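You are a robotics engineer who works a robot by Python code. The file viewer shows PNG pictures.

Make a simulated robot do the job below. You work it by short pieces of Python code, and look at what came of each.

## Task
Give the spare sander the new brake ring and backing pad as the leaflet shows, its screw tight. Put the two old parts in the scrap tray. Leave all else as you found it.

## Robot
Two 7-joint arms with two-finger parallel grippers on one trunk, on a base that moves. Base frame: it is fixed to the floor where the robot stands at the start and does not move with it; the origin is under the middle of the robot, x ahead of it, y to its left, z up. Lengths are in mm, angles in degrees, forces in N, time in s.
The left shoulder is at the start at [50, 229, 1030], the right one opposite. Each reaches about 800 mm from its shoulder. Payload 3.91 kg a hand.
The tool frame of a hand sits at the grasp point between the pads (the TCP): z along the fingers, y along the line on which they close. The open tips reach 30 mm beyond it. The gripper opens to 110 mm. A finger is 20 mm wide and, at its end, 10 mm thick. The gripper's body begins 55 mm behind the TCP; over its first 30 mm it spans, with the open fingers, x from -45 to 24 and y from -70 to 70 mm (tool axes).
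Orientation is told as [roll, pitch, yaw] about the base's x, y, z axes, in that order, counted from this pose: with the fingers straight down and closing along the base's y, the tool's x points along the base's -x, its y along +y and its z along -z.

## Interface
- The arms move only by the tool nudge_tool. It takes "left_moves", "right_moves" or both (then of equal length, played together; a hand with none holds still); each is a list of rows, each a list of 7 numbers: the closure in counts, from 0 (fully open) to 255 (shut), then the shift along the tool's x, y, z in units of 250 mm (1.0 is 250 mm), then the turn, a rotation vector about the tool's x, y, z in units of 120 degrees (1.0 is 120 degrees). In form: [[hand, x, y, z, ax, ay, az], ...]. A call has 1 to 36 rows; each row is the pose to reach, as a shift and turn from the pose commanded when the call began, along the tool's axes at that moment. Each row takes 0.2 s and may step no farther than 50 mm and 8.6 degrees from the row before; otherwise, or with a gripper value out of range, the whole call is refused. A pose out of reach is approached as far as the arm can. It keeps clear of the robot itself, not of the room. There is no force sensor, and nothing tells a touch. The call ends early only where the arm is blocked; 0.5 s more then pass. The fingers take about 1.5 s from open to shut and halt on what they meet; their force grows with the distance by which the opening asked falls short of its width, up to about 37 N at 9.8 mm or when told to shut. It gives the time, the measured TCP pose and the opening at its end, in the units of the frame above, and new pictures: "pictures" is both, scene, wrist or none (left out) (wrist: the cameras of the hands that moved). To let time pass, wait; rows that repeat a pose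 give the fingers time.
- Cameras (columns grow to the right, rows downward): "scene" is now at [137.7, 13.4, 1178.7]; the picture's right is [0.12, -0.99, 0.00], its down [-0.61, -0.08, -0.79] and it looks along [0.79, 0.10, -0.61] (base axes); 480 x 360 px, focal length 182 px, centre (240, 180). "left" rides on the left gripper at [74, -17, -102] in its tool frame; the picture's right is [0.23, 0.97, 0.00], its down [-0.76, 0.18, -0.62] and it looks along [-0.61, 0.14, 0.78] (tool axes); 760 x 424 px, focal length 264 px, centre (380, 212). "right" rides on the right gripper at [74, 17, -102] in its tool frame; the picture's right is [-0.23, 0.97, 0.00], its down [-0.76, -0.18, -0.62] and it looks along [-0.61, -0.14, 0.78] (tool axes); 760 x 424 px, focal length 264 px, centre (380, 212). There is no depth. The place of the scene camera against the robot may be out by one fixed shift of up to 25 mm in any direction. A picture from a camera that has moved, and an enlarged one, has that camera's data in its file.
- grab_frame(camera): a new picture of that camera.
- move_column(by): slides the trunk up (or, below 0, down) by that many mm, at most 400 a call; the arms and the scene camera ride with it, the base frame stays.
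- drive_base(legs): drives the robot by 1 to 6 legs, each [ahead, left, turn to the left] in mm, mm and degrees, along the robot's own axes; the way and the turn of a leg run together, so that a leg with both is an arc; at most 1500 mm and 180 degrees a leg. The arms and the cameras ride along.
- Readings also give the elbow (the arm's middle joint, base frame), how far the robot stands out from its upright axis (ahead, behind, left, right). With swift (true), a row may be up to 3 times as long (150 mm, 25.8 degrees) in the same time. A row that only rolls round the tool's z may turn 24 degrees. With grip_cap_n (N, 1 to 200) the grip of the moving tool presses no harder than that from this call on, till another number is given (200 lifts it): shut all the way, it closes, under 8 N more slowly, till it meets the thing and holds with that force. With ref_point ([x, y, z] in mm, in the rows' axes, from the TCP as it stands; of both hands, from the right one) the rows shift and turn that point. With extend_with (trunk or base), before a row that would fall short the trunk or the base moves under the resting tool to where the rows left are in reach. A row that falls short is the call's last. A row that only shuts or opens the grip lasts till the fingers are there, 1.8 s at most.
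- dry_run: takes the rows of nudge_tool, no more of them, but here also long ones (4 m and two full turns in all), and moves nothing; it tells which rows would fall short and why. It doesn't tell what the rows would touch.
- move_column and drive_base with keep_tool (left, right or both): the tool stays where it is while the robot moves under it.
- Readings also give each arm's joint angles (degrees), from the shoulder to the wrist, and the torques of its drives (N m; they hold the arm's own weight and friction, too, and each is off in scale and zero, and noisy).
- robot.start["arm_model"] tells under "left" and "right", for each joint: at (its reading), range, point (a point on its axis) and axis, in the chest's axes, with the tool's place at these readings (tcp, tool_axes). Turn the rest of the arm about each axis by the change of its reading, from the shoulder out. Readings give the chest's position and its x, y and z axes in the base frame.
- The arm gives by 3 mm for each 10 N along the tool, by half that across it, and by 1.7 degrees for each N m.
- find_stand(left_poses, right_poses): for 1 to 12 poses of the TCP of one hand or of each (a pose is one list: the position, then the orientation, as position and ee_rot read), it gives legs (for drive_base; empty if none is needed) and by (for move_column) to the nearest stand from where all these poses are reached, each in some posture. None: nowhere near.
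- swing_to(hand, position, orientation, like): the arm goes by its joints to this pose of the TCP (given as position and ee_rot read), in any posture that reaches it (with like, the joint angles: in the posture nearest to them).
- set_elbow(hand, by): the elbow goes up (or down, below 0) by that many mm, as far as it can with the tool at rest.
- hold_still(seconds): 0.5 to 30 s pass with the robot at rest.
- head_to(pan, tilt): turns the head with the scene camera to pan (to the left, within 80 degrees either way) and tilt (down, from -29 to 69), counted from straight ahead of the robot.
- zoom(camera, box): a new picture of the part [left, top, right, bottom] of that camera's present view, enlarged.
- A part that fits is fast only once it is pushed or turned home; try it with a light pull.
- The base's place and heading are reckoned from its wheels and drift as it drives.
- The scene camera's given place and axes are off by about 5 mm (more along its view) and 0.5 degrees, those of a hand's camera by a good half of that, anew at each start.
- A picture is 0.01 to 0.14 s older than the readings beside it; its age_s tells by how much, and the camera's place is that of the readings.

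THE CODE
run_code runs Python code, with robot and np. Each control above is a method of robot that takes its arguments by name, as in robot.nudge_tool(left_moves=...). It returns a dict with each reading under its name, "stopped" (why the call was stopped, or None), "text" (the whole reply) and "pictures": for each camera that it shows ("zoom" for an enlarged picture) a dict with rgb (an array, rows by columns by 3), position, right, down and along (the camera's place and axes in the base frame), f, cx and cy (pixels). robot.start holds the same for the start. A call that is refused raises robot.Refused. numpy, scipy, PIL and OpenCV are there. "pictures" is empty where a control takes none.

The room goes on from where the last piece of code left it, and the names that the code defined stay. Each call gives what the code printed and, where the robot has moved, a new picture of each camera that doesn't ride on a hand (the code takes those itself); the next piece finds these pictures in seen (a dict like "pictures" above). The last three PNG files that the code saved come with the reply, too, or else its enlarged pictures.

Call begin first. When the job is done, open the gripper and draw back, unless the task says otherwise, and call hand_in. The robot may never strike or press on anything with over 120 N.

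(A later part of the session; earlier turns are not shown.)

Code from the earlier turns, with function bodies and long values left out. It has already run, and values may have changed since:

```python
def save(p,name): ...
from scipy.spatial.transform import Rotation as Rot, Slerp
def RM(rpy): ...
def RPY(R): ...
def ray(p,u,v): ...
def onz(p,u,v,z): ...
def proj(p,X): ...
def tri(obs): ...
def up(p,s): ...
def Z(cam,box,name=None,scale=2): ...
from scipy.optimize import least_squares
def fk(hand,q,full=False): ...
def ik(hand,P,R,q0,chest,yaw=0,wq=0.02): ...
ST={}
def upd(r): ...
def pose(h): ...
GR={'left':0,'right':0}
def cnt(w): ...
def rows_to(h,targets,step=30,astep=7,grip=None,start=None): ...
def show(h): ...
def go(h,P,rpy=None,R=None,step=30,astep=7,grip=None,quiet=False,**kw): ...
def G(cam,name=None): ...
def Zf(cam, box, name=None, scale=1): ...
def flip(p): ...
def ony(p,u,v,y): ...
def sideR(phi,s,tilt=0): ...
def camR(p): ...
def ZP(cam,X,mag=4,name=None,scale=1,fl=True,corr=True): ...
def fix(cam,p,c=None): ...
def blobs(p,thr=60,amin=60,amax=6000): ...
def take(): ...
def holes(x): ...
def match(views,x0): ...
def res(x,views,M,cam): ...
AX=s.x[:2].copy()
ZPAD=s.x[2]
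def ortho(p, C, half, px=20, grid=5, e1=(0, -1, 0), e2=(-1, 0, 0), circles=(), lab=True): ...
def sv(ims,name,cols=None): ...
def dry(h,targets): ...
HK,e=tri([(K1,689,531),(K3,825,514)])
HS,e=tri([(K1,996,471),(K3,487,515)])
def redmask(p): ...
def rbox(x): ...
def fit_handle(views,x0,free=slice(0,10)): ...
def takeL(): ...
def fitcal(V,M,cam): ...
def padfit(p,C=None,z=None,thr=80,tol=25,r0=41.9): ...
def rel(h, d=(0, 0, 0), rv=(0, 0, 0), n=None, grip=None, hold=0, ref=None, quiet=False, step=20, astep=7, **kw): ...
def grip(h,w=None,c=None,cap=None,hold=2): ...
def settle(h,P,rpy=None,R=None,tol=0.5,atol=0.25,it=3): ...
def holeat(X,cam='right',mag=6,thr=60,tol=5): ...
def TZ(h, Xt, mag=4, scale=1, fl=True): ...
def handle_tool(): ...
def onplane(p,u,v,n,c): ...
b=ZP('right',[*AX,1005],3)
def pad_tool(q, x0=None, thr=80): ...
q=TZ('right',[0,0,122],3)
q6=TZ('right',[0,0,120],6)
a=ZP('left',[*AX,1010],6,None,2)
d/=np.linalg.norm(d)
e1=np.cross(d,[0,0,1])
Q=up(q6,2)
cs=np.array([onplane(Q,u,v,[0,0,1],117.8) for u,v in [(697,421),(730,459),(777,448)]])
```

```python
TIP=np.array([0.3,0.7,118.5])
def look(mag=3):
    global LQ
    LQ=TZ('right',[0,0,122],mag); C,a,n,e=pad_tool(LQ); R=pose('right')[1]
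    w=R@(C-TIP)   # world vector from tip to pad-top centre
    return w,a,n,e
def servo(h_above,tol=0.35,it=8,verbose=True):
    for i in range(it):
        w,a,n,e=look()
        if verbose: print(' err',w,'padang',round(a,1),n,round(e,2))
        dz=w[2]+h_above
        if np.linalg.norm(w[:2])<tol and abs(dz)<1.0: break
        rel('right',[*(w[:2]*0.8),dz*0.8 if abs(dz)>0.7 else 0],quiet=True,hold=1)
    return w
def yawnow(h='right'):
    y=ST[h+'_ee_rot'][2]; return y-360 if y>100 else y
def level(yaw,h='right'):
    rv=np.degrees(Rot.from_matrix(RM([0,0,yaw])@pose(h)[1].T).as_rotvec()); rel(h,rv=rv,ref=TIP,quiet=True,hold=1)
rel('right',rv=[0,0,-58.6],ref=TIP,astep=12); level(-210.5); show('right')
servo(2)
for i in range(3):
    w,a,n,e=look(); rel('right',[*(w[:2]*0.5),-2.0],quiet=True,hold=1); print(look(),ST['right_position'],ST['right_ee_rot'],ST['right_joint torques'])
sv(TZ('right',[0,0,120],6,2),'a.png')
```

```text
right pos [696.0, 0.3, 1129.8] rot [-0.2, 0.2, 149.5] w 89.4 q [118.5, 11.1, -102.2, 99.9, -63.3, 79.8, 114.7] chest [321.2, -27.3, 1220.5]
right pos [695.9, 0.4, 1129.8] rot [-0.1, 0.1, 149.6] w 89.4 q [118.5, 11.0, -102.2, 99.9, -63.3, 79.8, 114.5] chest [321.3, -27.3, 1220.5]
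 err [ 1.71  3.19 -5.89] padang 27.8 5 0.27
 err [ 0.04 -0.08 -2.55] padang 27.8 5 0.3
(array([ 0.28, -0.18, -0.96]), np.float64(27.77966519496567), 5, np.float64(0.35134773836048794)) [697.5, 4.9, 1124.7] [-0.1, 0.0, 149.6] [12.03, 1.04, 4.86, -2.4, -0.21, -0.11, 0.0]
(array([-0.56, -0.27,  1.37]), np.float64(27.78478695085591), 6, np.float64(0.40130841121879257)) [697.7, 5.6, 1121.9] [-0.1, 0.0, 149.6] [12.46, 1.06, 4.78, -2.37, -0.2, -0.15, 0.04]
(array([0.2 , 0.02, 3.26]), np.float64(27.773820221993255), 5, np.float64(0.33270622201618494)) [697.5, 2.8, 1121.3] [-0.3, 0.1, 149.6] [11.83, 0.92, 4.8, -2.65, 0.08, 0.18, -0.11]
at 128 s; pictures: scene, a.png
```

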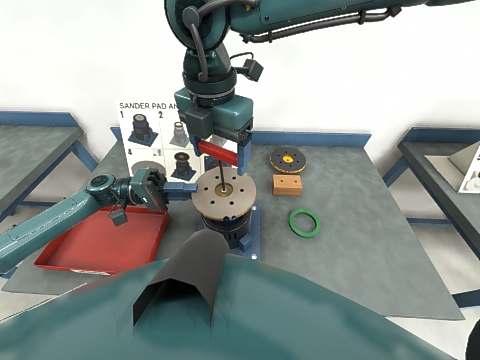

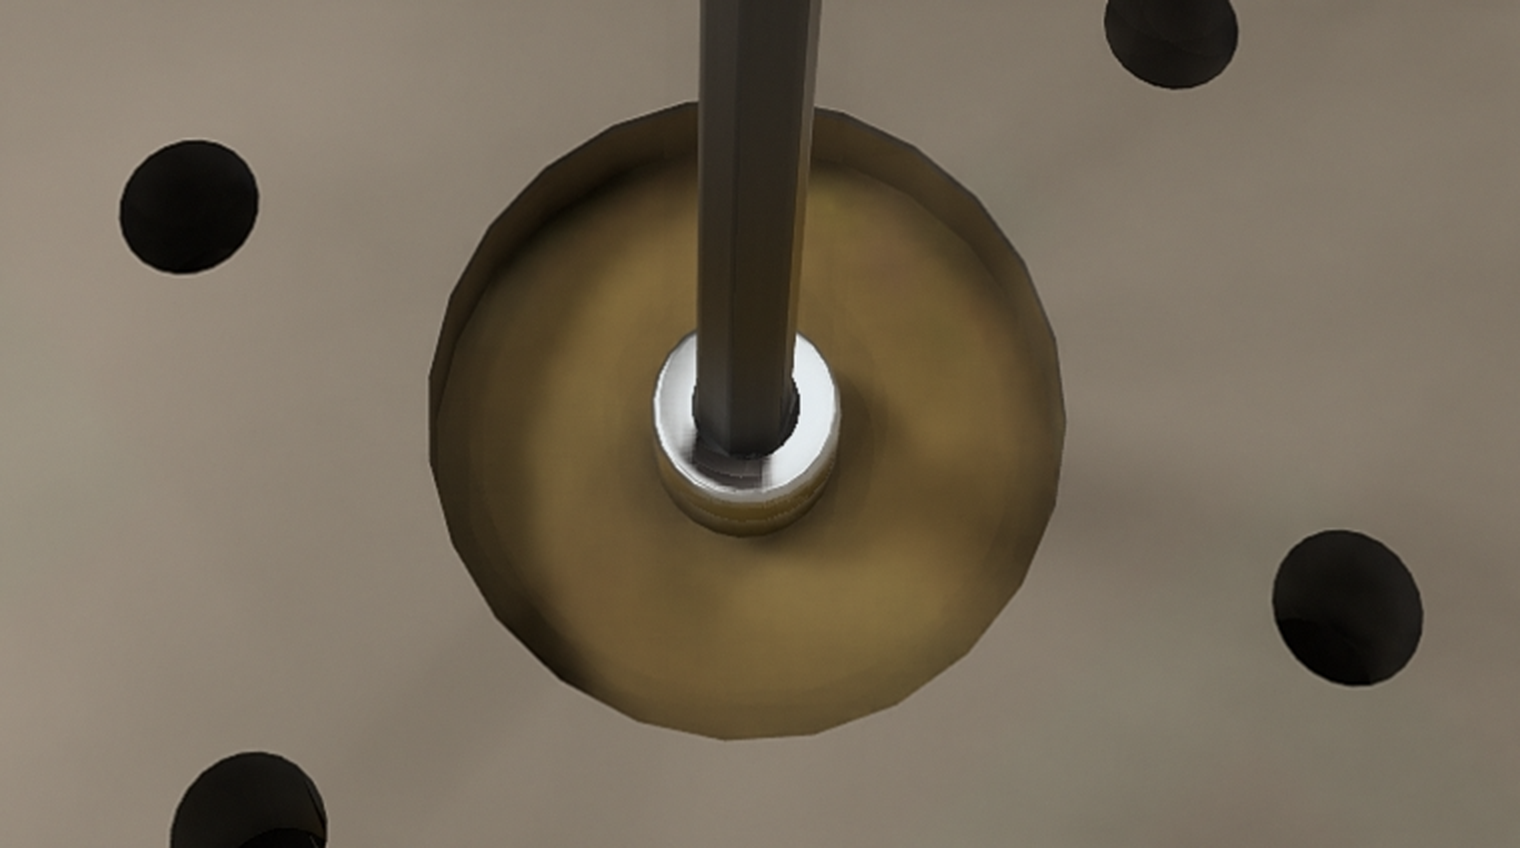

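```python
for i in range(4):
    rel('right',[0,0,-1.0],quiet=True,hold=1); w,a,n,e=look(); print(w,round(a,1),ST['right_position'],ST['right_ee_rot'],ST['right_joint torques'])
sv(TZ('right',[0,0,120],6,1),'a.png')
```

```text
[0.23 0.02 4.39] 27.7 [697.6, 4.2, 1120.3] [0.2, 0.0, 149.5] [12.9, 0.93, 4.65, -2.16, -0.07, 0.02, 0.02]
[0.19 0.04 4.34] 27.8 [698.0, 4.4, 1120.3] [0.4, 0.0, 149.6] [12.18, 1.29, 4.85, -2.72, -0.26, 0.09, -0.04]
[0.2  0.01 5.21] 27.8 [698.0, 3.7, 1118.7] [0.0, -0.2, 149.6] [11.92, 2.02, 4.6, -2.63, -0.25, 0.26, -0.06]
[0.21 0.02 5.26] 27.8 [698.0, 3.7, 1118.6] [0.0, -0.2, 149.6] [12.35, 1.97, 4.27, -2.15, -0.23, 0.36, -0.02]
at 130 s; pictures: scene, a.png
```

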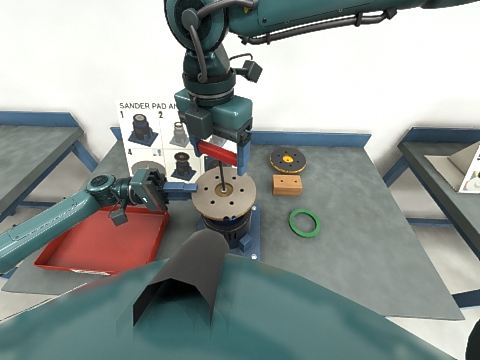

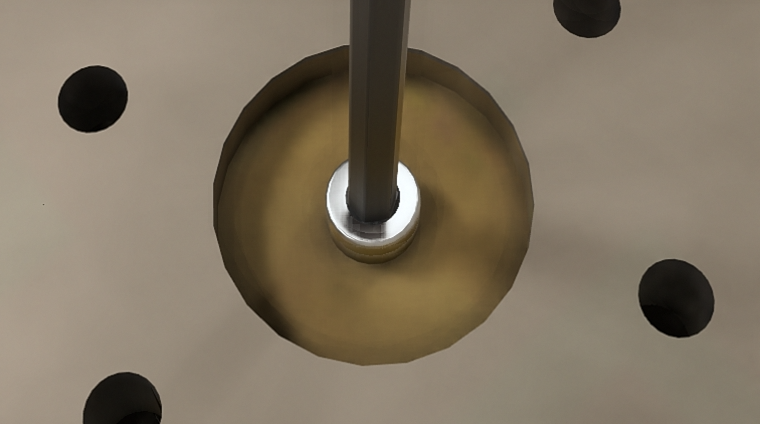

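```python
rel('right',[0,0,-1.5],quiet=True,hold=1); print(look())
def rep(tag=''):
    w,a,n,e=look(); print(tag,'yaw',round(yawnow(),1),'w',w,'pad',round(a,1),'rp',ST['right_ee_rot'][:2],'T',ST['right_joint torques'][4:],'gw',ST['right_gripper_width'],'L',ST['left_position'],ST['left_gripper_width']); return w,a
for i in range(8):
    rel('right',rv=[0,0,4],ref=TIP,quiet=True,hold=1); rep(4*(i+1))
    if abs(ST['right_joint torques'][6])>2.5: break
sv(TZ('right',[0,0,60],2,1),'a.png')
```

```text
(array([ 0.22, -0.03,  5.78]), np.float64(27.805728779016945), 5, np.float64(0.3216765660184251))
4 yaw -206.8 w [ 0.22 -0.12  5.83] pad 28.0 rp [0.0, -0.4] T [-0.55, 0.34, -0.12] gw 89.4 L [697.3, 95.6, 994.0] 18.1
8 yaw -202.9 w [ 0.21 -0.13  5.79] pad 27.9 rp [-0.3, -0.2] T [-0.66, 0.24, -0.13] gw 89.4 L [697.2, 95.6, 994.0] 18.1
12 yaw -199.1 w [ 0.25 -0.12  5.88] pad 27.9 rp [-0.1, -0.3] T [-0.63, 0.17, -0.19] gw 89.4 L [697.2, 95.6, 994.0] 18.1
16 yaw -194.9 w [ 0.22 -0.09  5.84] pad 27.9 rp [-0.1, 0.3] T [-0.2, 0.19, -0.17] gw 89.4 L [697.2, 95.6, 994.0] 18.1
20 yaw -190.8 w [ 0.23 -0.05  5.8 ] pad 28.0 rp [-0.1, 0.1] T [-0.35, 0.05, -0.13] gw 89.4 L [697.2, 95.6, 994.0] 18.1
24 yaw -187.0 w [ 0.26 -0.05  5.87] pad 28.0 rp [0.0, 0.1] T [-0.29, 0.3, -0.16] gw 89.4 L [697.2, 95.6, 994.0] 18.1
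28 yaw -183.0 w [ 0.24 -0.03  5.85] pad 27.9 rp [-0.3, 0.3] T [-0.2, 0.48, -0.11] gw 89.4 L [697.2, 95.6, 994.0] 18.1
32 yaw -179.0 w [ 0.33 -0.03  6.  ] pad 28.0 rp [-0.3, -0.3] T [-0.37, 0.16, -0.11] gw 89.4 L [697.2, 95.6, 994.0] 18.1
at 135 s; pictures: scene, a.png
```

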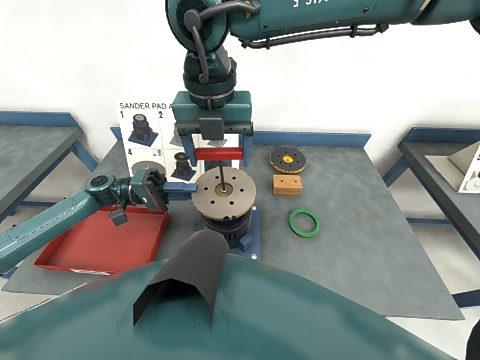

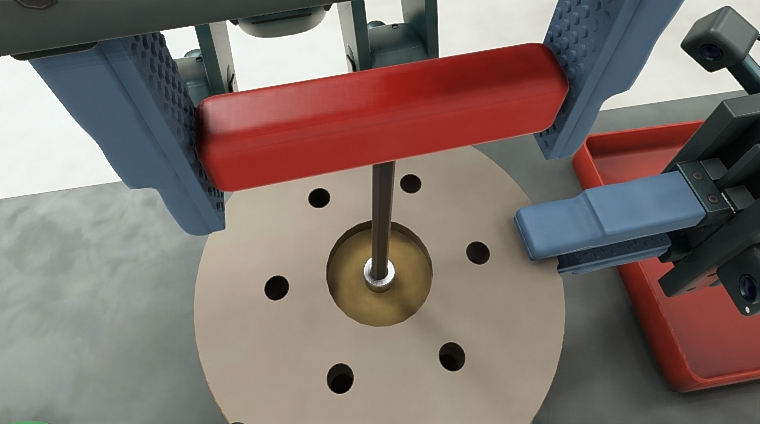

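```python
def side(half=(20,10),px=22):
    a=ZP('left',[*AX,1008],6,None,1); d=np.r_[AX,0]-np.r_[a['position'][:2],0]; d/=np.linalg.norm(d); e1=np.cross(d,[0,0,1])
    return ortho(a,[698,2.8,1008],half,px,5,e1=e1,e2=(0,0,-1))
ims=[side((14,10))]
for i in range(7):
    rel('right',[0,0,0.1],rv=[0,0,30],ref=TIP,quiet=True,astep=7.5); rep()
    if i in(2,6): ims.append(side((14,10)))
show('right')
sv(ims,'a.png'); sv(TZ('right',[0,0,120],6,1),'b.png')
```

```text
yaw -148.7 w [0.29 0.2  5.81] pad 28.0 rp [-0.1, 0.1] T [-0.23, 0.22, -0.05] gw 89.4 L [697.2, 95.7, 993.8] 18.1
 yaw -118.9 w [0.29 0.47 6.08] pad 27.9 rp [-0.2, -0.6] T [-0.66, 0.09, 0.0] gw 89.4 L [697.1, 95.8, 993.6] 18.1
 yaw -88.8 w [0.08 0.56 5.98] pad 27.9 rp [-0.3, -0.8] T [-0.76, -0.1, -0.07] gw 89.4 L [697.1, 95.8, 993.5] 18.1
 yaw -58.7 w [-0.55  0.41  5.95] pad 27.9 rp [-0.1, -0.7] T [-0.49, -0.41, -0.01] gw 89.4 L [696.7, 95.6, 993.6] 18.1
 yaw -28.7 w [-0.68  0.2   5.6 ] pad 28.2 rp [-0.2, -1.3] T [-0.14, -0.28, -0.07] gw 89.4 L [696.8, 95.6, 993.7] 18.1
 yaw 1.4 w [-0.68  0.11  5.54] pad 28.2 rp [0.3, -1.3] T [-0.23, -0.32, -0.06] gw 89.4 L [696.9, 95.7, 993.7] 18.1
 yaw 31.1 w [-0.57 -0.1   5.24] pad 27.9 rp [0.1, -0.9] T [0.1, -0.21, -0.08] gw 89.4 L [696.9, 95.6, 993.6] 18.1
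right pos [697.7, 0.5, 1118.3] rot [0.1, -0.9, 31.1] w 89.4 q [99.3, 12.2, -83.2, 100.7, -80.1, 96.3, -120.9] chest [320.3, -26.8, 1217.6]
at 143 s; pictures: scene, a.png, b.png
```

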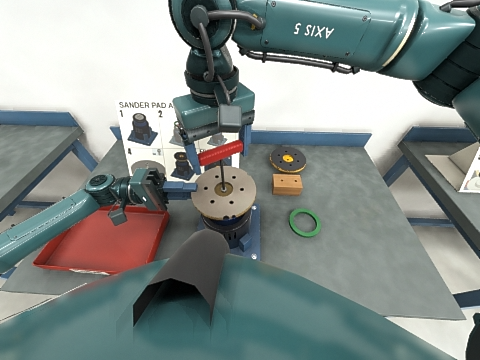

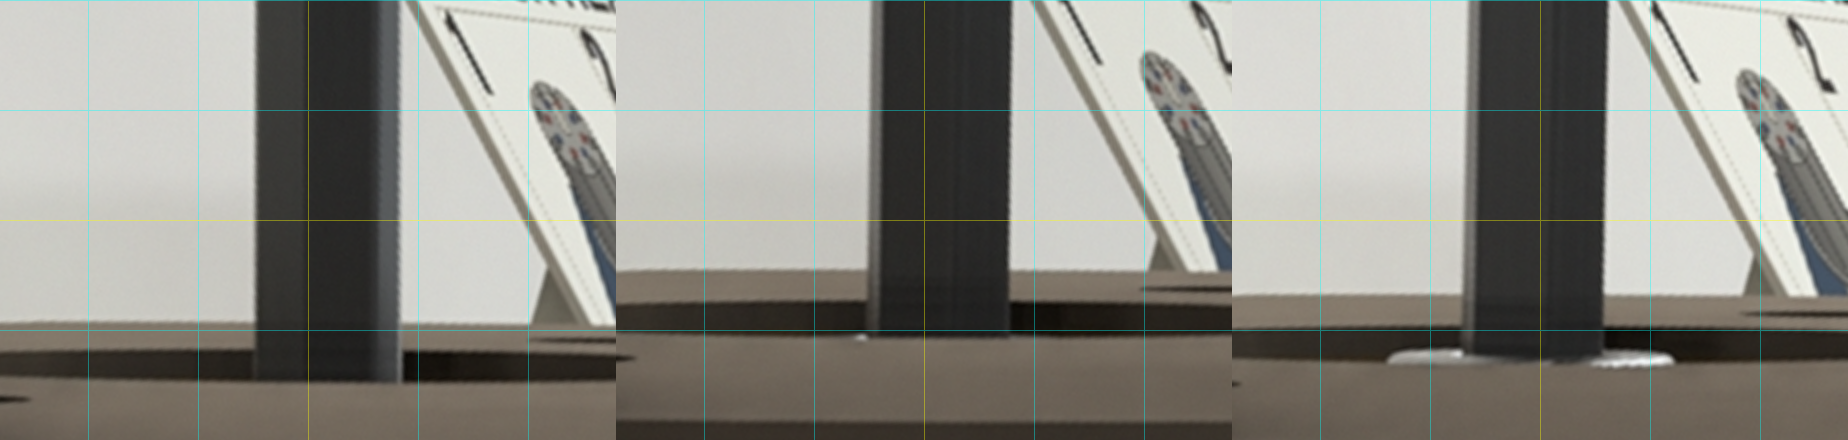

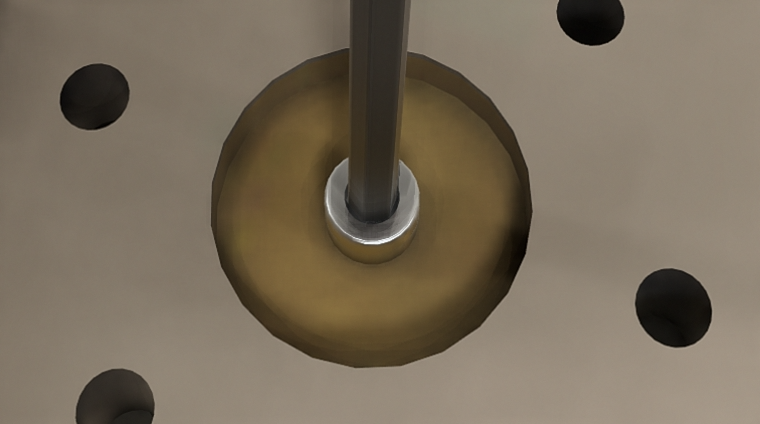

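```python
TIP=np.array([0.6,0.6,118.5]); TURN=241.6
def twist(deg,dz=0,step=8,hold=0,h='right',ref=None):
    # turn about the commanded tool z (world CCW positive), rising by dz
    n=max(1,int(np.ceil(abs(deg)/step)))
    rows=[[float(GR[h]),0,0,-dz*i/n/250,0,0,-deg*i/n/120] for i in range(1,n+1)]; rows+=[rows[-1]]*hold
    return upd(robot.nudge_tool(**{h+'_moves':rows},ref_point=[float(x) for x in (TIP if ref is None else ref)]))
def hexview(hh):
    w,a,n,e=look(); C=TIP+pose('right')[1].T@w; q6=TZ('right',[0,0,120],6)
    return ortho(q6,C-[0,0,hh],10,25,1,e1=(0,-1,0),e2=(1,0,0),circles=(6.5,3.6))
twist(-1.0); rel('right',[0,0,9],step=3,quiet=True); print(look())
level(30); twist(-120); level(-90); twist(-120); level(-210); show('right')
servo(5)
sv([hexview(-0.4),side((14,10))],'a.png')
```

```text
(array([ 1.3 , -1.04, -0.03]), np.float64(27.950772405114016), 5, np.float64(0.20381734869852153))
right pos [697.3, 3.4, 1124.3] rot [0.1, -0.1, 150.1] w 89.4 q [119.0, 10.3, -103.8, 99.4, -62.5, 78.5, 113.3] chest [320.5, -27.8, 1220.1]
 err [ 0.35  1.18 -0.85] padang 27.8 5 0.47
 err [-0.33 -0.01 -4.51] padang 27.8 5 0.46
at 154 s; pictures: scene, a.png
```

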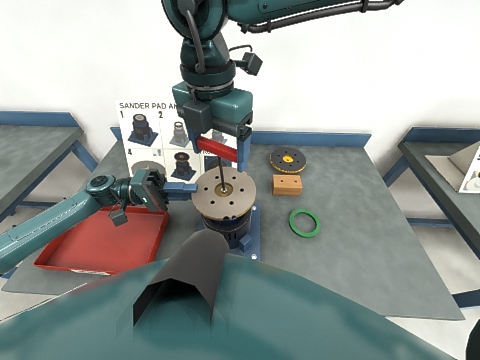

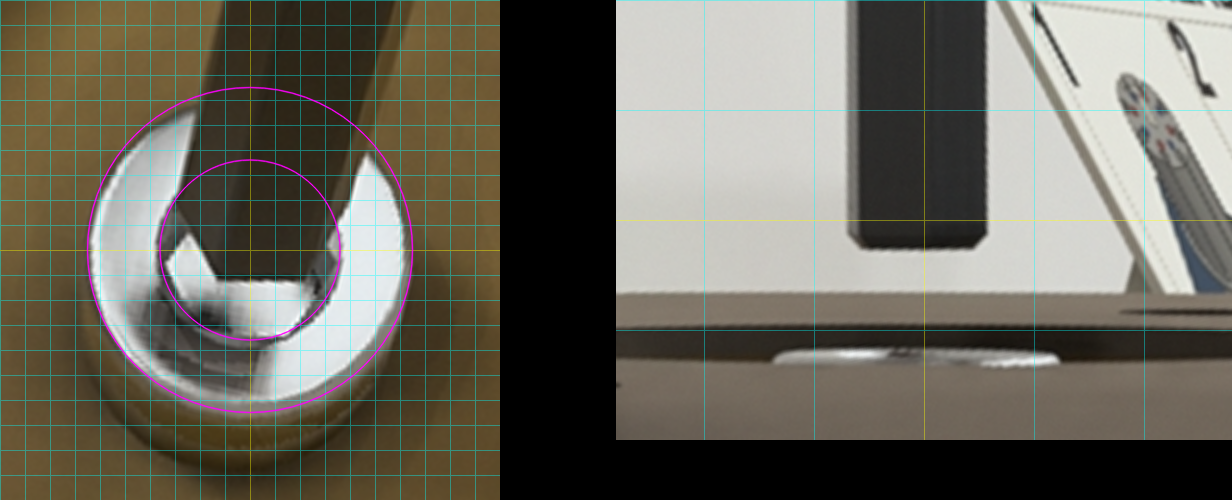

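```python
HH=-0.4  # screw top over pad top
def seat(hh,sgn=1,verbose=False):
    w=servo(hh+2,verbose=verbose,tol=0.45); zc=w[2]; goal=4.7-hh; wig=0
    while zc<goal+1.0-1e-6:
        st=min(2.2,goal+1.0-zc); rel('right',[*(w[:2]*0.4 if w[2]<-hh+1 else (0,0)),-st],quiet=True,hold=1); zc+=st; w,a,n,e=look()
        if verbose: print('  down',round(zc,1),w)
        if zc-w[2]>3 : break
    k=0
    while w[2]<-hh+2.0 and k<12:
        d=[-3,-3,9,3,4,4,5,6,6,6,6,6][k]*sgn; twist(d,hold=1); wig+=d; k+=1; w,a,n,e=look(); print('  wiggle',wig,w)
    if w[2]>=-hh+2.0 and zc<goal+1.0-1e-6:
        rel('right',[0,0,-(goal+1.0-zc)],quiet=True,hold=1); w,a,n,e=look()
    print(' seated depth',round(w[2]+hh,2),'w',w,'yaw',round(yawnow(),1),'wig',wig)
    return w[2]+hh>3.0
ok=seat(HH,verbose=True)
if ok:
    y0=yawnow(); twist(120,0.42); rep(); twist(30-y0-120,0.42); rep(); TURN+=yawnow()-y0; print(TURN)
sv([side((14,10)),TZ('right',[0,0,120],6,1)],'a.png')
```

```text
err [-0.33 -0.   -4.52] padang 27.8 5 0.48
 err [-0.6   0.05 -1.85] padang 27.8 5 0.52
 err [-0.47 -0.01 -1.74] padang 27.8 5 0.5
 err [ 0.56 -0.03 -1.59] padang 27.8 5 0.51
 err [ 0.48  0.01 -1.67] padang 27.8 5 0.51
 err [-0.63  0.05 -1.53] padang 27.8 5 0.5
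 err [ 0.45 -0.95 -2.28] padang 27.8 5 0.5
 err [ 0.33  0.57 -2.  ] padang 27.8 5 0.46
  down 0.2 [-0.96  0.74  0.06]
  down 2.4 [-0.28  0.14  2.08]
  down 4.6 [-0.27  0.15  4.5 ]
  down 6.1 [-0.25  0.14  4.98]
 seated depth 4.58 w [-0.25  0.14  4.98] yaw -209.8 wig 0
 yaw -89.7 w [-0.04 -0.03  5.2 ] pad 27.9 rp [0.0, -0.6] T [-0.06, -0.86, -0.07] gw 89.4 L [697.0, 95.5, 993.5] 18.0
 yaw 29.8 w [-0.04  0.06  4.46] pad 28.0 rp [-0.4, 0.0] T [-0.18, -0.6, -0.05] gw 89.4 L [697.1, 95.5, 993.5] 18.0
481.20000000000005
at 167 s; pictures: scene, a.png
```

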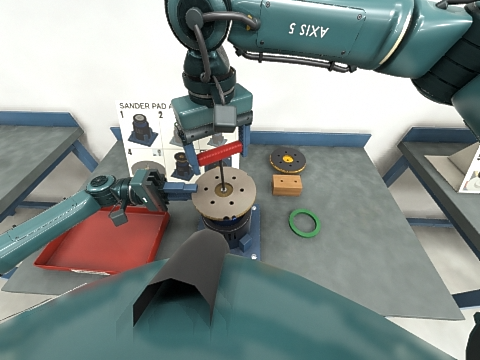

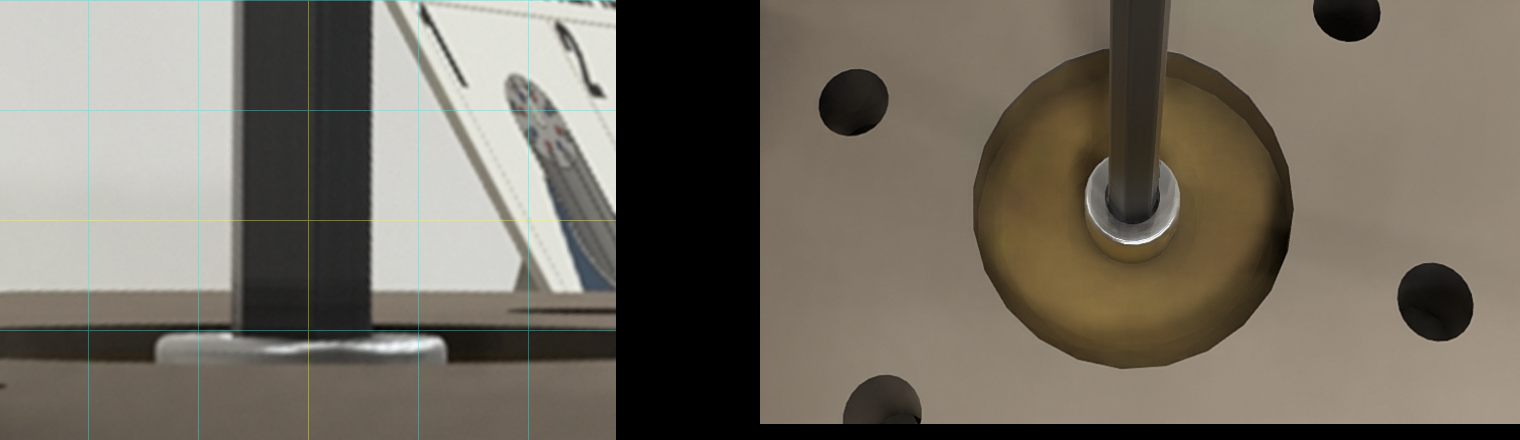

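```python
def stroke_out():
    global HH,TURN
    twist(-1.0); rel('right',[0,0,12],step=3,quiet=True); w,*_=look()
    if -w[2]<HH+2: rel('right',[0,0,3],quiet=True); w,*_=look()
    im0=side((12,14),14)
    level(30); twist(-120); level(-90); twist(-120); level(-210)
    ok=seat(HH)
    if not ok: return False,im0,side((12,14),14)
    y0=yawnow(); twist(120,0.42); twist(30-y0-120,0.42); w,a=rep(); TURN+=yawnow()-y0; HH=-1.2+1.25*TURN/360; print(' turn',TURN,'HH',round(HH,2),'depth',round(w[2]+HH,2))
    return True,im0,side((12,14),14)
HH=-1.2+1.25*TURN/360
ims=[]
for i in range(3):
    ok,a,b=stroke_out(); ims+=[a,b]
    if not ok: break
sv(ims,'a.png',4)
```

```text
seated depth 4.62 w [-0.29 -0.07  4.15] yaw -210.1 wig 0
 yaw 29.9 w [-0.16  0.06  3.75] pad 28.1 rp [-0.3, 0.1] T [-0.14, -0.86, -0.08] gw 89.4 L [696.9, 94.1, 992.5] 18.0
 turn 721.2 HH 1.3 depth 5.05
 seated depth 4.15 w [-0.24 -0.03  2.84] yaw -210.2 wig 0
 yaw 30.3 w [0.03 0.08 2.82] pad 28.2 rp [-0.4, -0.2] T [0.2, -0.49, -0.07] gw 89.4 L [697.1, 94.2, 992.5] 18.0
 turn 961.7 HH 2.14 depth 4.96
 seated depth 3.69 w [-0.2   0.06  1.55] yaw -210.0 wig 0
 yaw 30.2 w [0.04 0.05 2.07] pad 28.1 rp [-0.2, 0.1] T [0.26, -0.68, -0.04] gw 89.4 L [697.1, 94.2, 992.5] 18.0
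 turn 1201.9 HH 2.97 depth 5.04
at 232 s; pictures: scene, a.png
```

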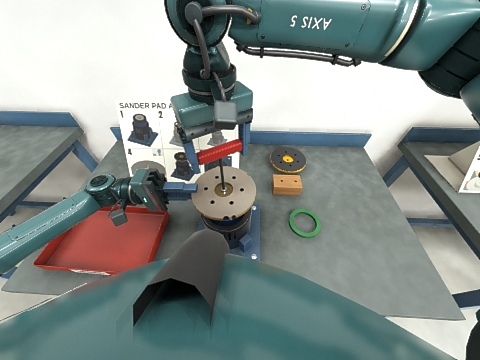

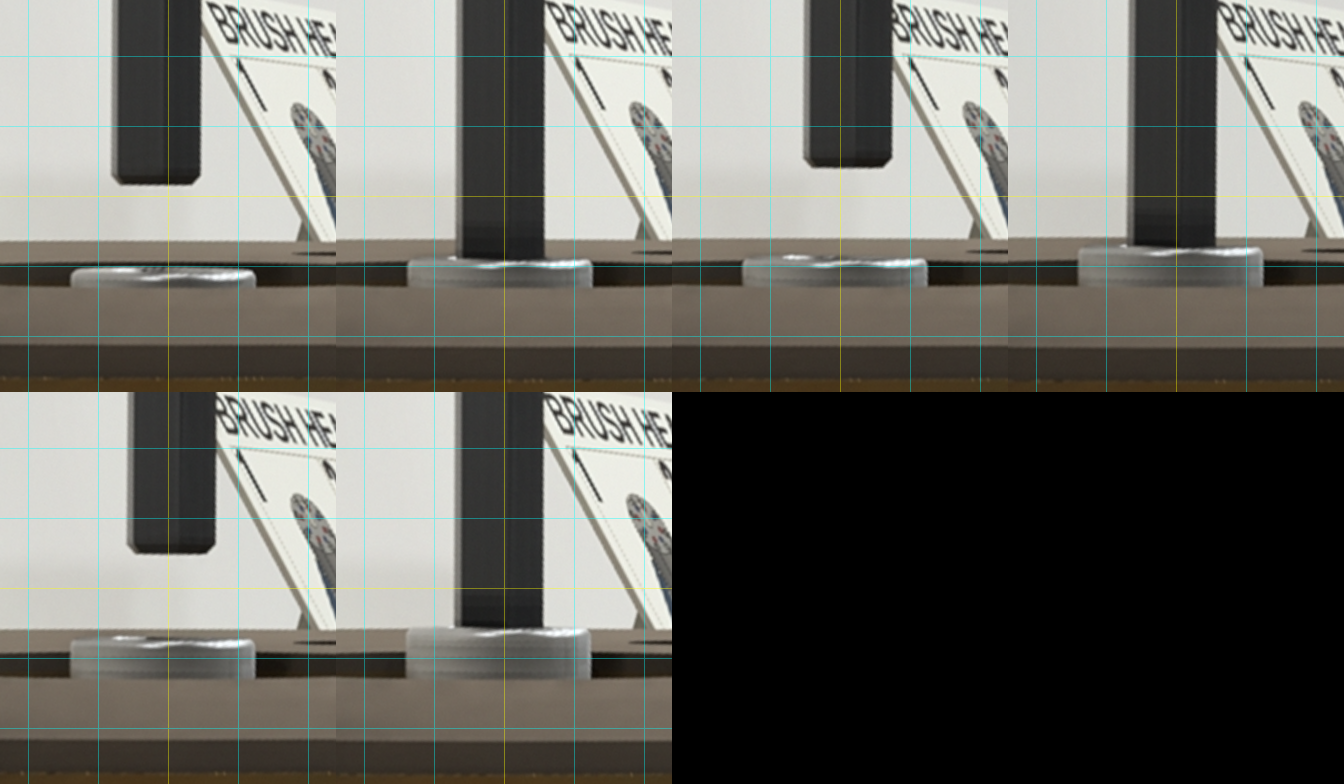

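```python
ims=[]
for i in range(2):
    ok,a,b=stroke_out(); ims+=[a,b]
    if not ok: break
sv(ims,'a.png',4)
```

```text
seated depth 4.71 w [-0.4   0.13  1.74] yaw -209.8 wig 0
 yaw 30.3 w [-0.    0.11  1.22] pad 28.1 rp [-0.8, -0.2] T [0.22, -0.56, -0.01] gw 89.4 L [697.1, 94.2, 992.5] 18.0
 turn 1442.0 HH 3.81 depth 5.02
 seated depth 4.8 w [-0.23  0.12  0.99] yaw -210.0 wig 0
 yaw 30.4 w [ 0.29 -0.18  1.38] pad 28.1 rp [-0.4, -0.1] T [0.35, -0.44, -0.03] gw 89.4 L [697.0, 94.3, 992.5] 18.0
 turn 1682.4 HH 4.64 depth 6.02
at 275 s; pictures: scene, a.png
```

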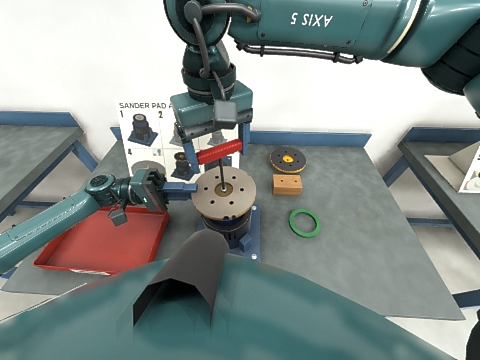

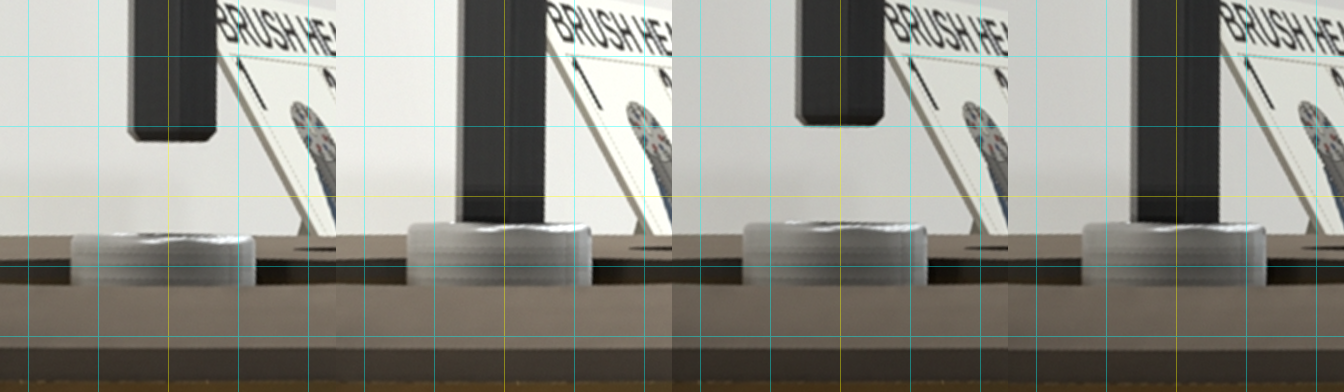

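```python
twist(-1.0); rel('right',[0,0,14],step=2,quiet=True); print(look())
a=side((14,14),20); b=TZ('right',[0,0,125],6,1)
rel('right',[0,0,30],quiet=True)
go('right',[869.3,-185.5,1165],[0,0,-2],quiet=True); go('right',[869.3,-185.5,975],[0,0,-2],quiet=True); level(-2); rel('right',[0,0,-18],step=6)
def hole_tool(z,near,thr=60,mag=5):
    # dark round hole at world height z, in the tool frame
    P,R=pose('right'); X=R.T@(np.r_[near[:2],z]-P); q=TZ('right',X,mag); b=blobs(q,thr,100,60000); n=R.T@[0,0,1.]
    W=np.array([onplane(q,u,v,n,n@X) for u,v in b[:,:2]]); j=np.linalg.norm(W-X,axis=1).argmin(); return W[j],q
c=TZ('right',[0,0,125],5,1); sv([a,b,c],'a.png',2)
```

```text
(array([  2.91,  -0.35, -13.01]), np.float64(28.156791962033704), 5, np.float64(0.42617384613186005))
right pos [868.7, -185.0, 958.5] rot [0.0, 0.1, -2.3] w 89.4 q [85.8, 29.6, -97.0, 75.9, -91.4, 80.3, -130.3] chest [320.2, -25.9, 1221.1]
at 284 s; pictures: scene, a.png
```

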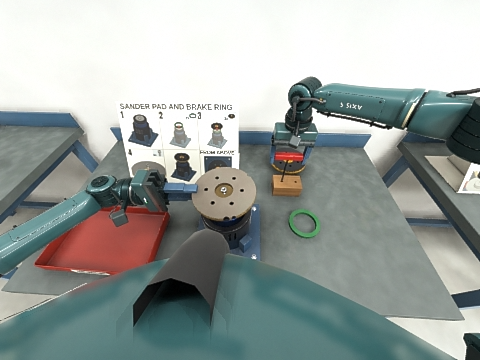

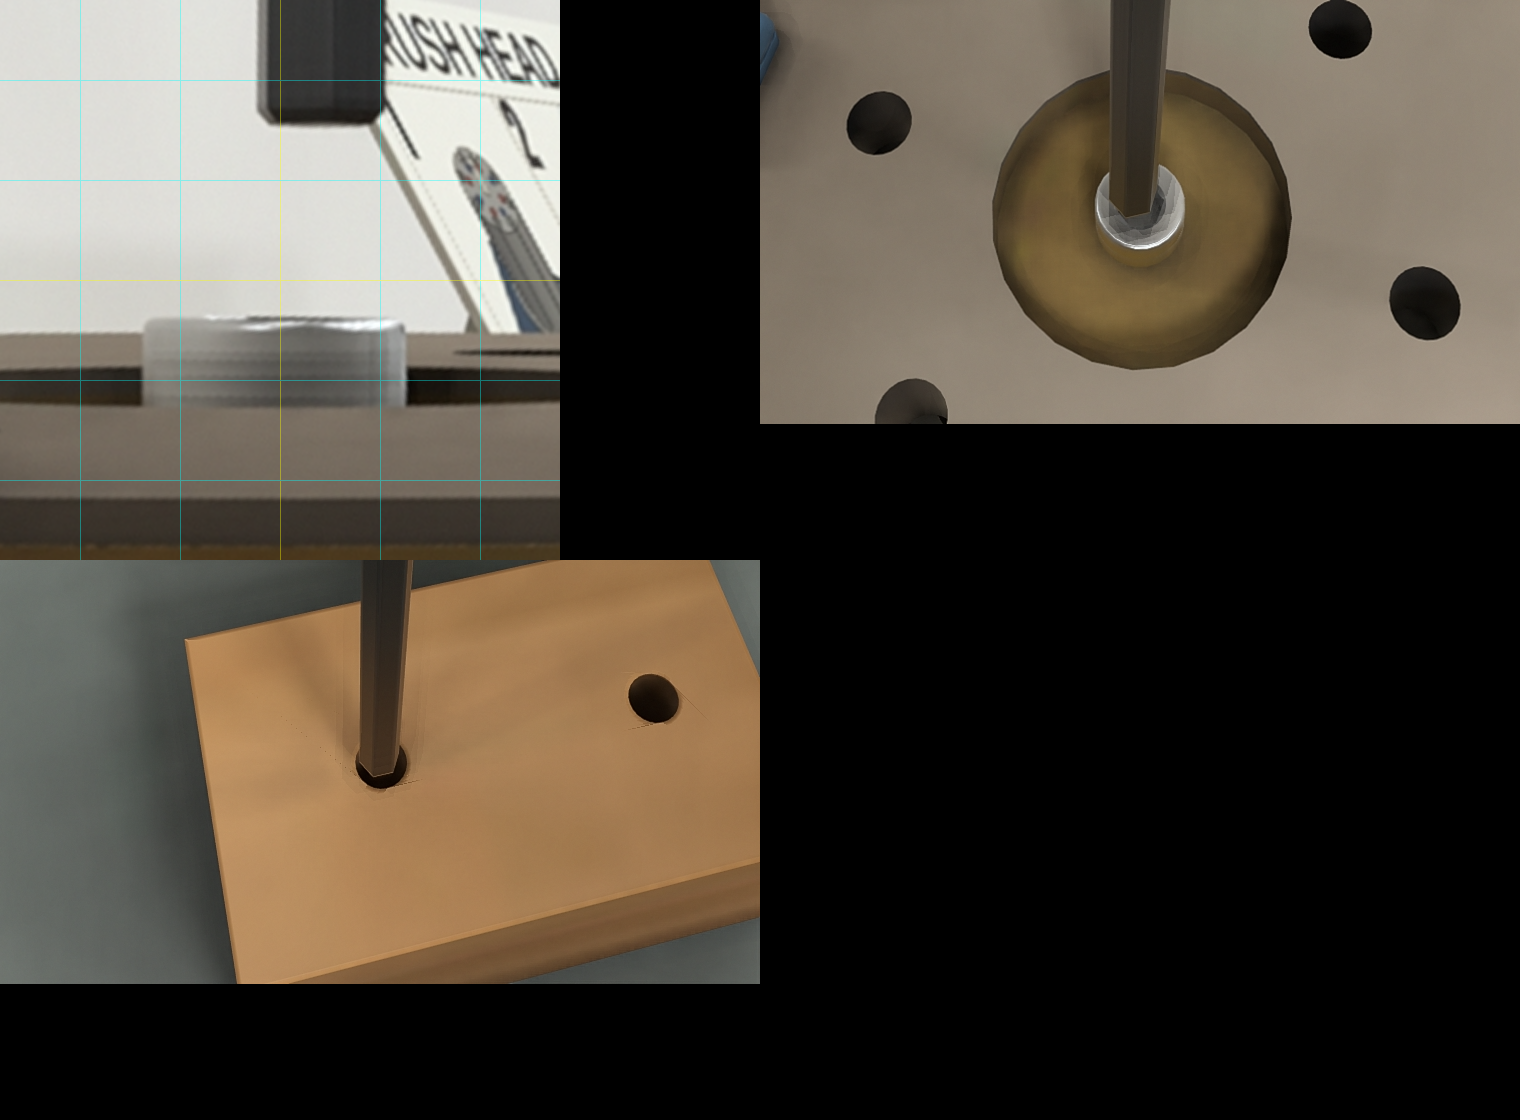

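```python
ZB=830.6; HS=np.array([867.2,-235.5,ZB]); HK=np.array([869.2,-185.6,ZB])
def keyerr():
    X,q=hole_tool(ZB,HS); R=pose('right')[1]; return R@(X-TIP)+(HK-HS)
def key_to_block():
    for i in range(6):
        w=keyerr(); print(w)
        if np.linalg.norm(w[:2])<0.6 and abs(w[2]+3)<1.5: break
        rel('right',[*(w[:2]*0.8),(w[2]+3)*0.9 if abs(w[2]+3)>1 else 0],quiet=True,hold=1)
    for i in range(3):
        z0=ST['right_position'][2]; rel('right',[*(w[:2]*0.4),-3],quiet=True,hold=1); w=keyerr(); print(w,ST['right_joint torques'])
    return w
w=key_to_block(); sv(TZ('right',[0,0,110],5,1),'a.png')
```

```text
[ 2.59 -1.32 -9.4 ]
[ 0.25  0.3  -3.9 ]
[ 0.02 -1.02 -0.8 ] [15.33, 0.18, 5.18, -0.33, -0.16, -0.18, -0.08]
[-0.31  0.3   2.1 ] [15.43, -0.02, 5.23, -0.03, -0.14, -0.14, -0.05]
[ 1.11 -0.11  4.8 ] [15.77, 0.06, 5.23, 0.35, -0.17, -0.18, 0.02]
at 286 s; pictures: scene, a.png
```

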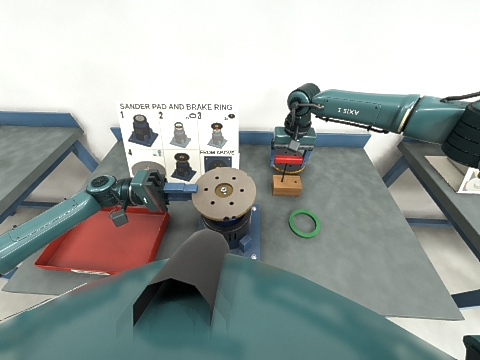

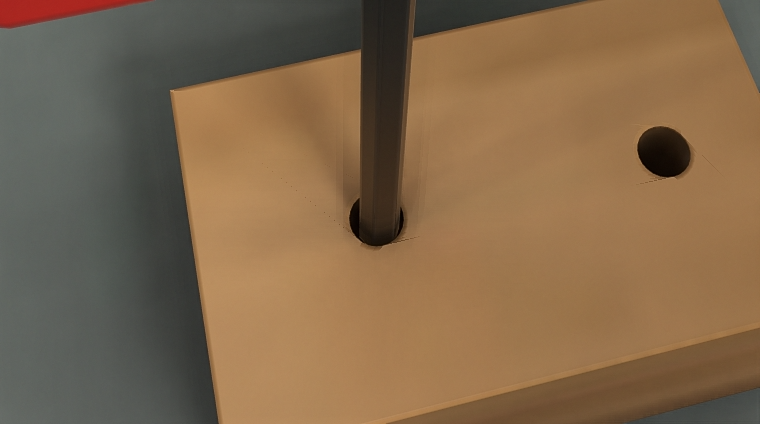

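```python
def key_down():
    w=keyerr()
    while ST['right_position'][2]>908.3:
        st=min(9,ST['right_position'][2]-907.0); rel('right',[*(w[:2]*0.5),-st],step=3,quiet=True,hold=1); w=keyerr(); print(w,ST['right_position'],ST['right_joint torques'][:4])
        if st<2.5: break
key_down()
grip('right',w=110)
print(handle_tool())
rel('right',[0,0,70],step=15)
sv(TZ('right',[0,0,100],2.5,1),'a.png')
```

```text
[-0.08 -0.81 14.3 ] [871.8, -185.0, 934.8] [15.2, -0.43, 5.16, -0.28]
[-0.89 -0.35 24.  ] [872.2, -186.1, 925.1] [15.57, -0.11, 5.0, -0.03]
[ 0.37  0.24 32.6 ] [871.1, -186.8, 916.5] [15.18, 0.7, 4.86, -0.14]
[-0.02  0.23 42.6 ] [869.9, -186.1, 906.5] [15.63, 0.25, 4.41, -0.35]
right pos [871.7, -186.8, 907.1] rot [0.0, 0.0, -2.3] w 110.1 q [80.9, 28.1, -98.4, 72.0, -93.8, 75.4, -132.0] chest [320.0, -25.9, 1221.1]
(array([0.17, 0.04, 5.7 , 0.  , 0.  , 0.13]), np.float64(0.264839950869956))
right pos [872.5, -185.9, 979.0] rot [0.0, -0.1, -2.3] w 110.1 q [87.3, 29.9, -95.6, 75.9, -90.6, 82.5, -130.9] chest [320.0, -25.9, 1221.1]
at 293 s; pictures: scene, a.png
```

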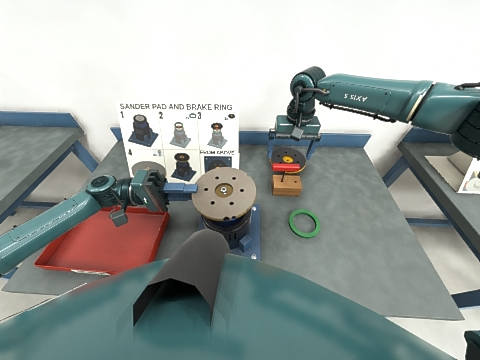

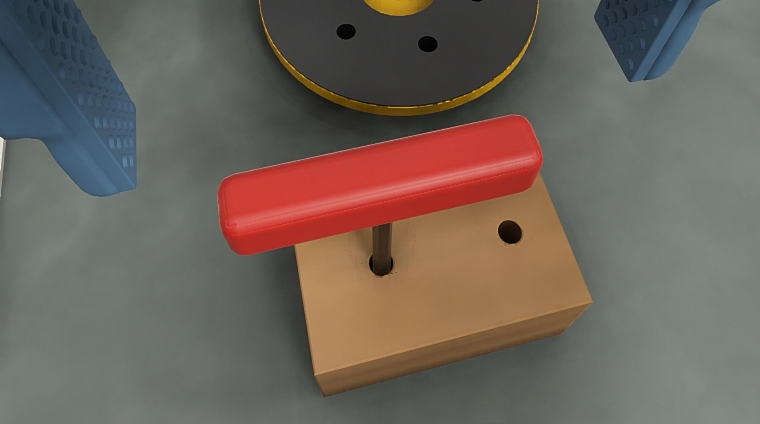

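```python
def centre_on_handle():
    for i in range(5):
        x,e=handle_tool(); print(x,round(e,2))
        if abs(x[0])<0.5 and abs(x[1])<0.7 and abs(x[2]-4.7)<1.5 and abs(x[5])<0.7: break
        rel('right',pose('right')[1]@np.array([x[0],x[1],(x[2]-4.7) if abs(x[2]-4.7)>1.2 else 0])*0.8,rv=[0,0,-x[5] if abs(x[5])>.5 else 0],quiet=True,hold=1)
rel('right',[-1,0,-72],step=12); centre_on_handle()
grip('right',c=255,hold=3)
twist(-90,dz=0.5,ref=[0,0,118]); show('right')
grip('right',w=110); print(handle_tool())
rel('right',[0,0,75],step=15)
sv(TZ('right',[0,0,100],2,1),'a.png')
```

```text
right pos [868.9, -184.6, 904.3] rot [0.0, 0.0, -2.3] w 110.1 q [80.2, 28.1, -98.0, 72.3, -94.5, 75.4, -131.6] chest [320.0, -25.9, 1221.1]
[-2.06 -0.98  2.48  0.    0.    0.02] 0.26
[0.23 0.12 4.37 0.   0.   0.01] 0.28
right pos [871.5, -187.1, 905.4] rot [0.0, 0.0, -2.3] w 89.6 q [80.4, 28.0, -97.8, 71.8, -94.3, 75.6, -132.2] chest [320.0, -25.9, 1221.1]
right pos [870.1, -188.0, 908.4] rot [-1.0, 0.2, -92.4] w 89.6 q [80.8, 28.1, -97.3, 71.6, -93.3, 76.7, -42.5] chest [321.1, -27.5, 1218.7]
right pos [870.8, -186.5, 910.3] rot [0.2, -0.1, -92.1] w 110.3 q [81.0, 28.3, -97.7, 72.5, -94.3, 76.3, -41.9] chest [321.2, -27.5, 1218.6]
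(array([ 0.85, -1.83,  6.14,  0.  ,  0.  ,  0.13]), np.float64(0.16274383122578928))
right pos [872.2, -189.6, 984.6] rot [0.2, -0.1, -92.1] w 110.3 q [87.9, 30.3, -94.6, 76.3, -90.7, 84.0, -41.2] chest [321.2, -27.5, 1218.6]
at 302 s; pictures: scene, a.png
```

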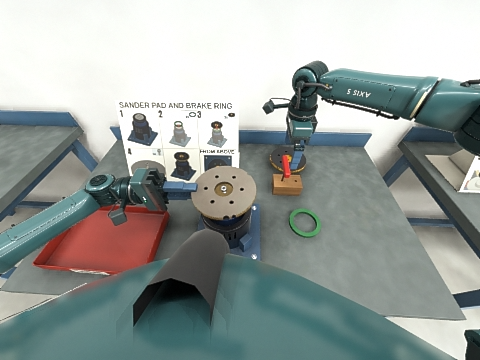

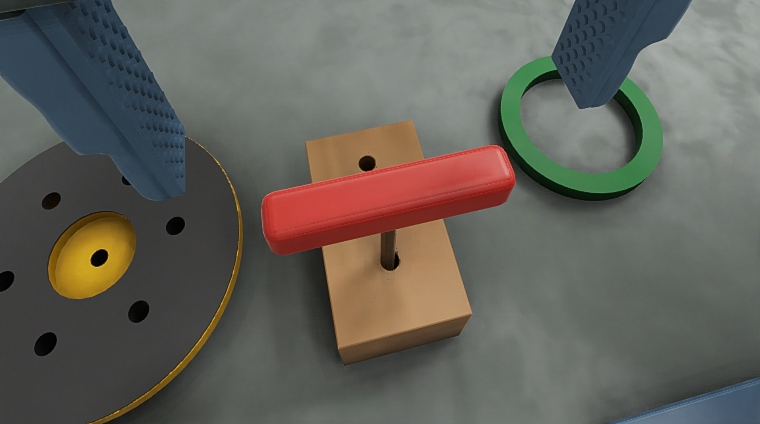

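```python
def look2(T,mag=1.8,thr=80):
    global LQ
    P,R=pose('right'); C0=R.T@(np.r_[AX,ZPAD]-P)
    LQ=TZ('right',C0+[15,0,0],mag); C,a,n,e=pad_tool(LQ,thr=thr)
    return R@(C-np.array(T,float)),a,n,e
def servo2(T,above,tol=0.45,it=8,ztol=0.9,**kw):
    for i in range(it):
        w,a,n,e=look2(T,**kw); print(' err',w,'padang',round(a,1),n,round(e,2)); dz=w[2]+above
        if np.linalg.norm(w[:2])<tol and abs(dz)<ztol: break
        rel('right',[*(w[:2]*0.75),dz*0.8 if abs(dz)>0.6 else 0],quiet=True,hold=1)
    return w
go('right',[868,-188,1090],[0,0,-90],quiet=True)
go('right',[697,3,1090],[0,0,-71],grip=cnt(17.5),quiet=True)
go('right',[697,3,1047],[0,0,-71],step=10,quiet=True); level(-71); show('right')
servo2([0,0,30],7)
sv([LQ,side((26,16),13)],'a.png')
```

```text
right pos [697.2, 2.9, 1050.1] rot [-0.1, 0.1, -70.8] w 17.4 q [95.1, 12.2, -91.9, 102.1, -85.1, 88.1, -18.7] chest [320.7, -27.2, 1220.3]
 err [ -0.8    0.95 -14.  ] padang 28.1 4 0.78
 err [ 0.31  0.16 -8.47] padang 28.2 3 0.55
 err [-0.48  0.47 -7.3 ] padang 28.0 4 0.79
 err [-0.3   0.56 -7.08] padang 28.1 3 0.51
 err [ 0.71 -0.68 -7.04] padang 28.1 5 1.68
 err [-0.08 -0.08 -6.79] padang 28.0 4 0.95
at 311 s; pictures: scene, a.png
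```

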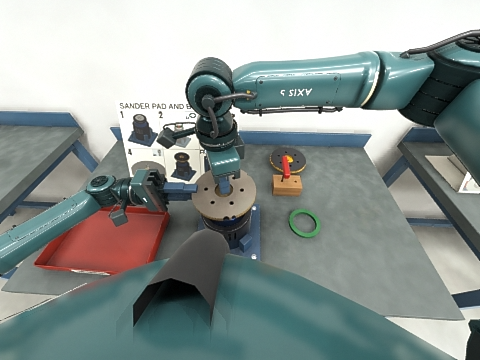

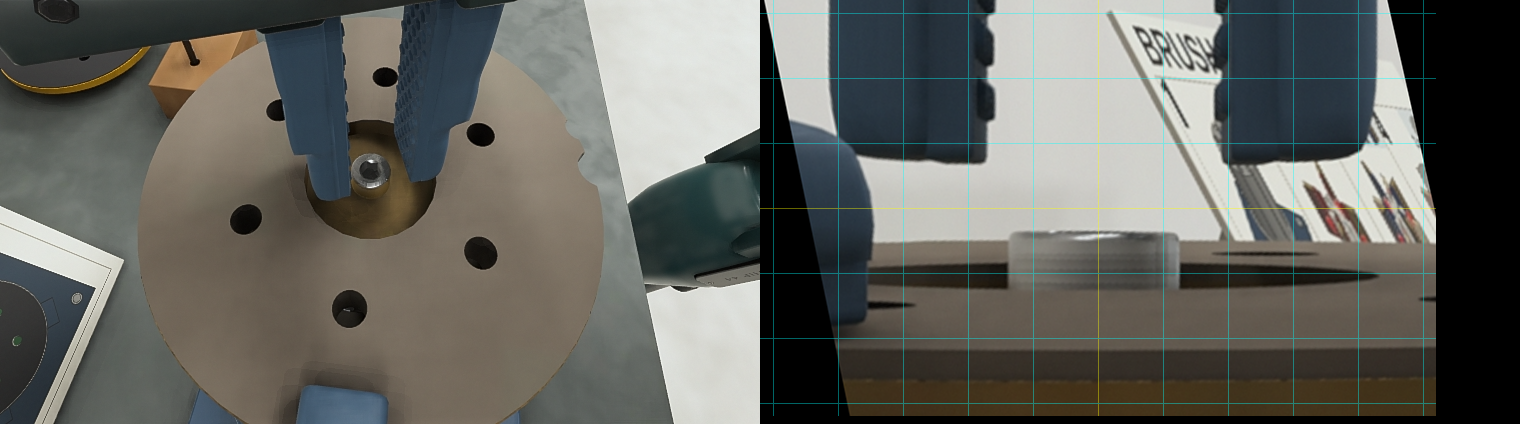

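```python
grip('right',w=15.5)
rel('right',[0.9,0.3,-4.0],hold=1)
print(look2([0,0,28]))
q=TZ('right',[0,0,30],5)
sv([side((26,12),22)],'a.png'); sv(ortho(q,[0,0,28],(26,16),20,2,e1=(0,-1,0),e2=(1,0,0),circles=(6.5,)),'b.png')
```

```text
right pos [695.4, 4.2, 1042.5] rot [-0.2, 0.2, -71.3] w 15.4 q [94.5, 12.0, -92.5, 102.2, -85.9, 87.5, -18.0] chest [320.7, -27.2, 1220.3]
right pos [697.2, 3.7, 1038.3] rot [-0.2, 0.2, -71.3] w 15.4 q [94.1, 11.9, -92.9, 102.0, -86.3, 87.2, -18.2] chest [320.8, -27.2, 1220.3]
(array([-1.25, -0.11, -4.74]), np.float64(27.92441864864835), 4, np.float64(0.8999589470683986))
at 312 s; pictures: scene, a.png, b.png
```

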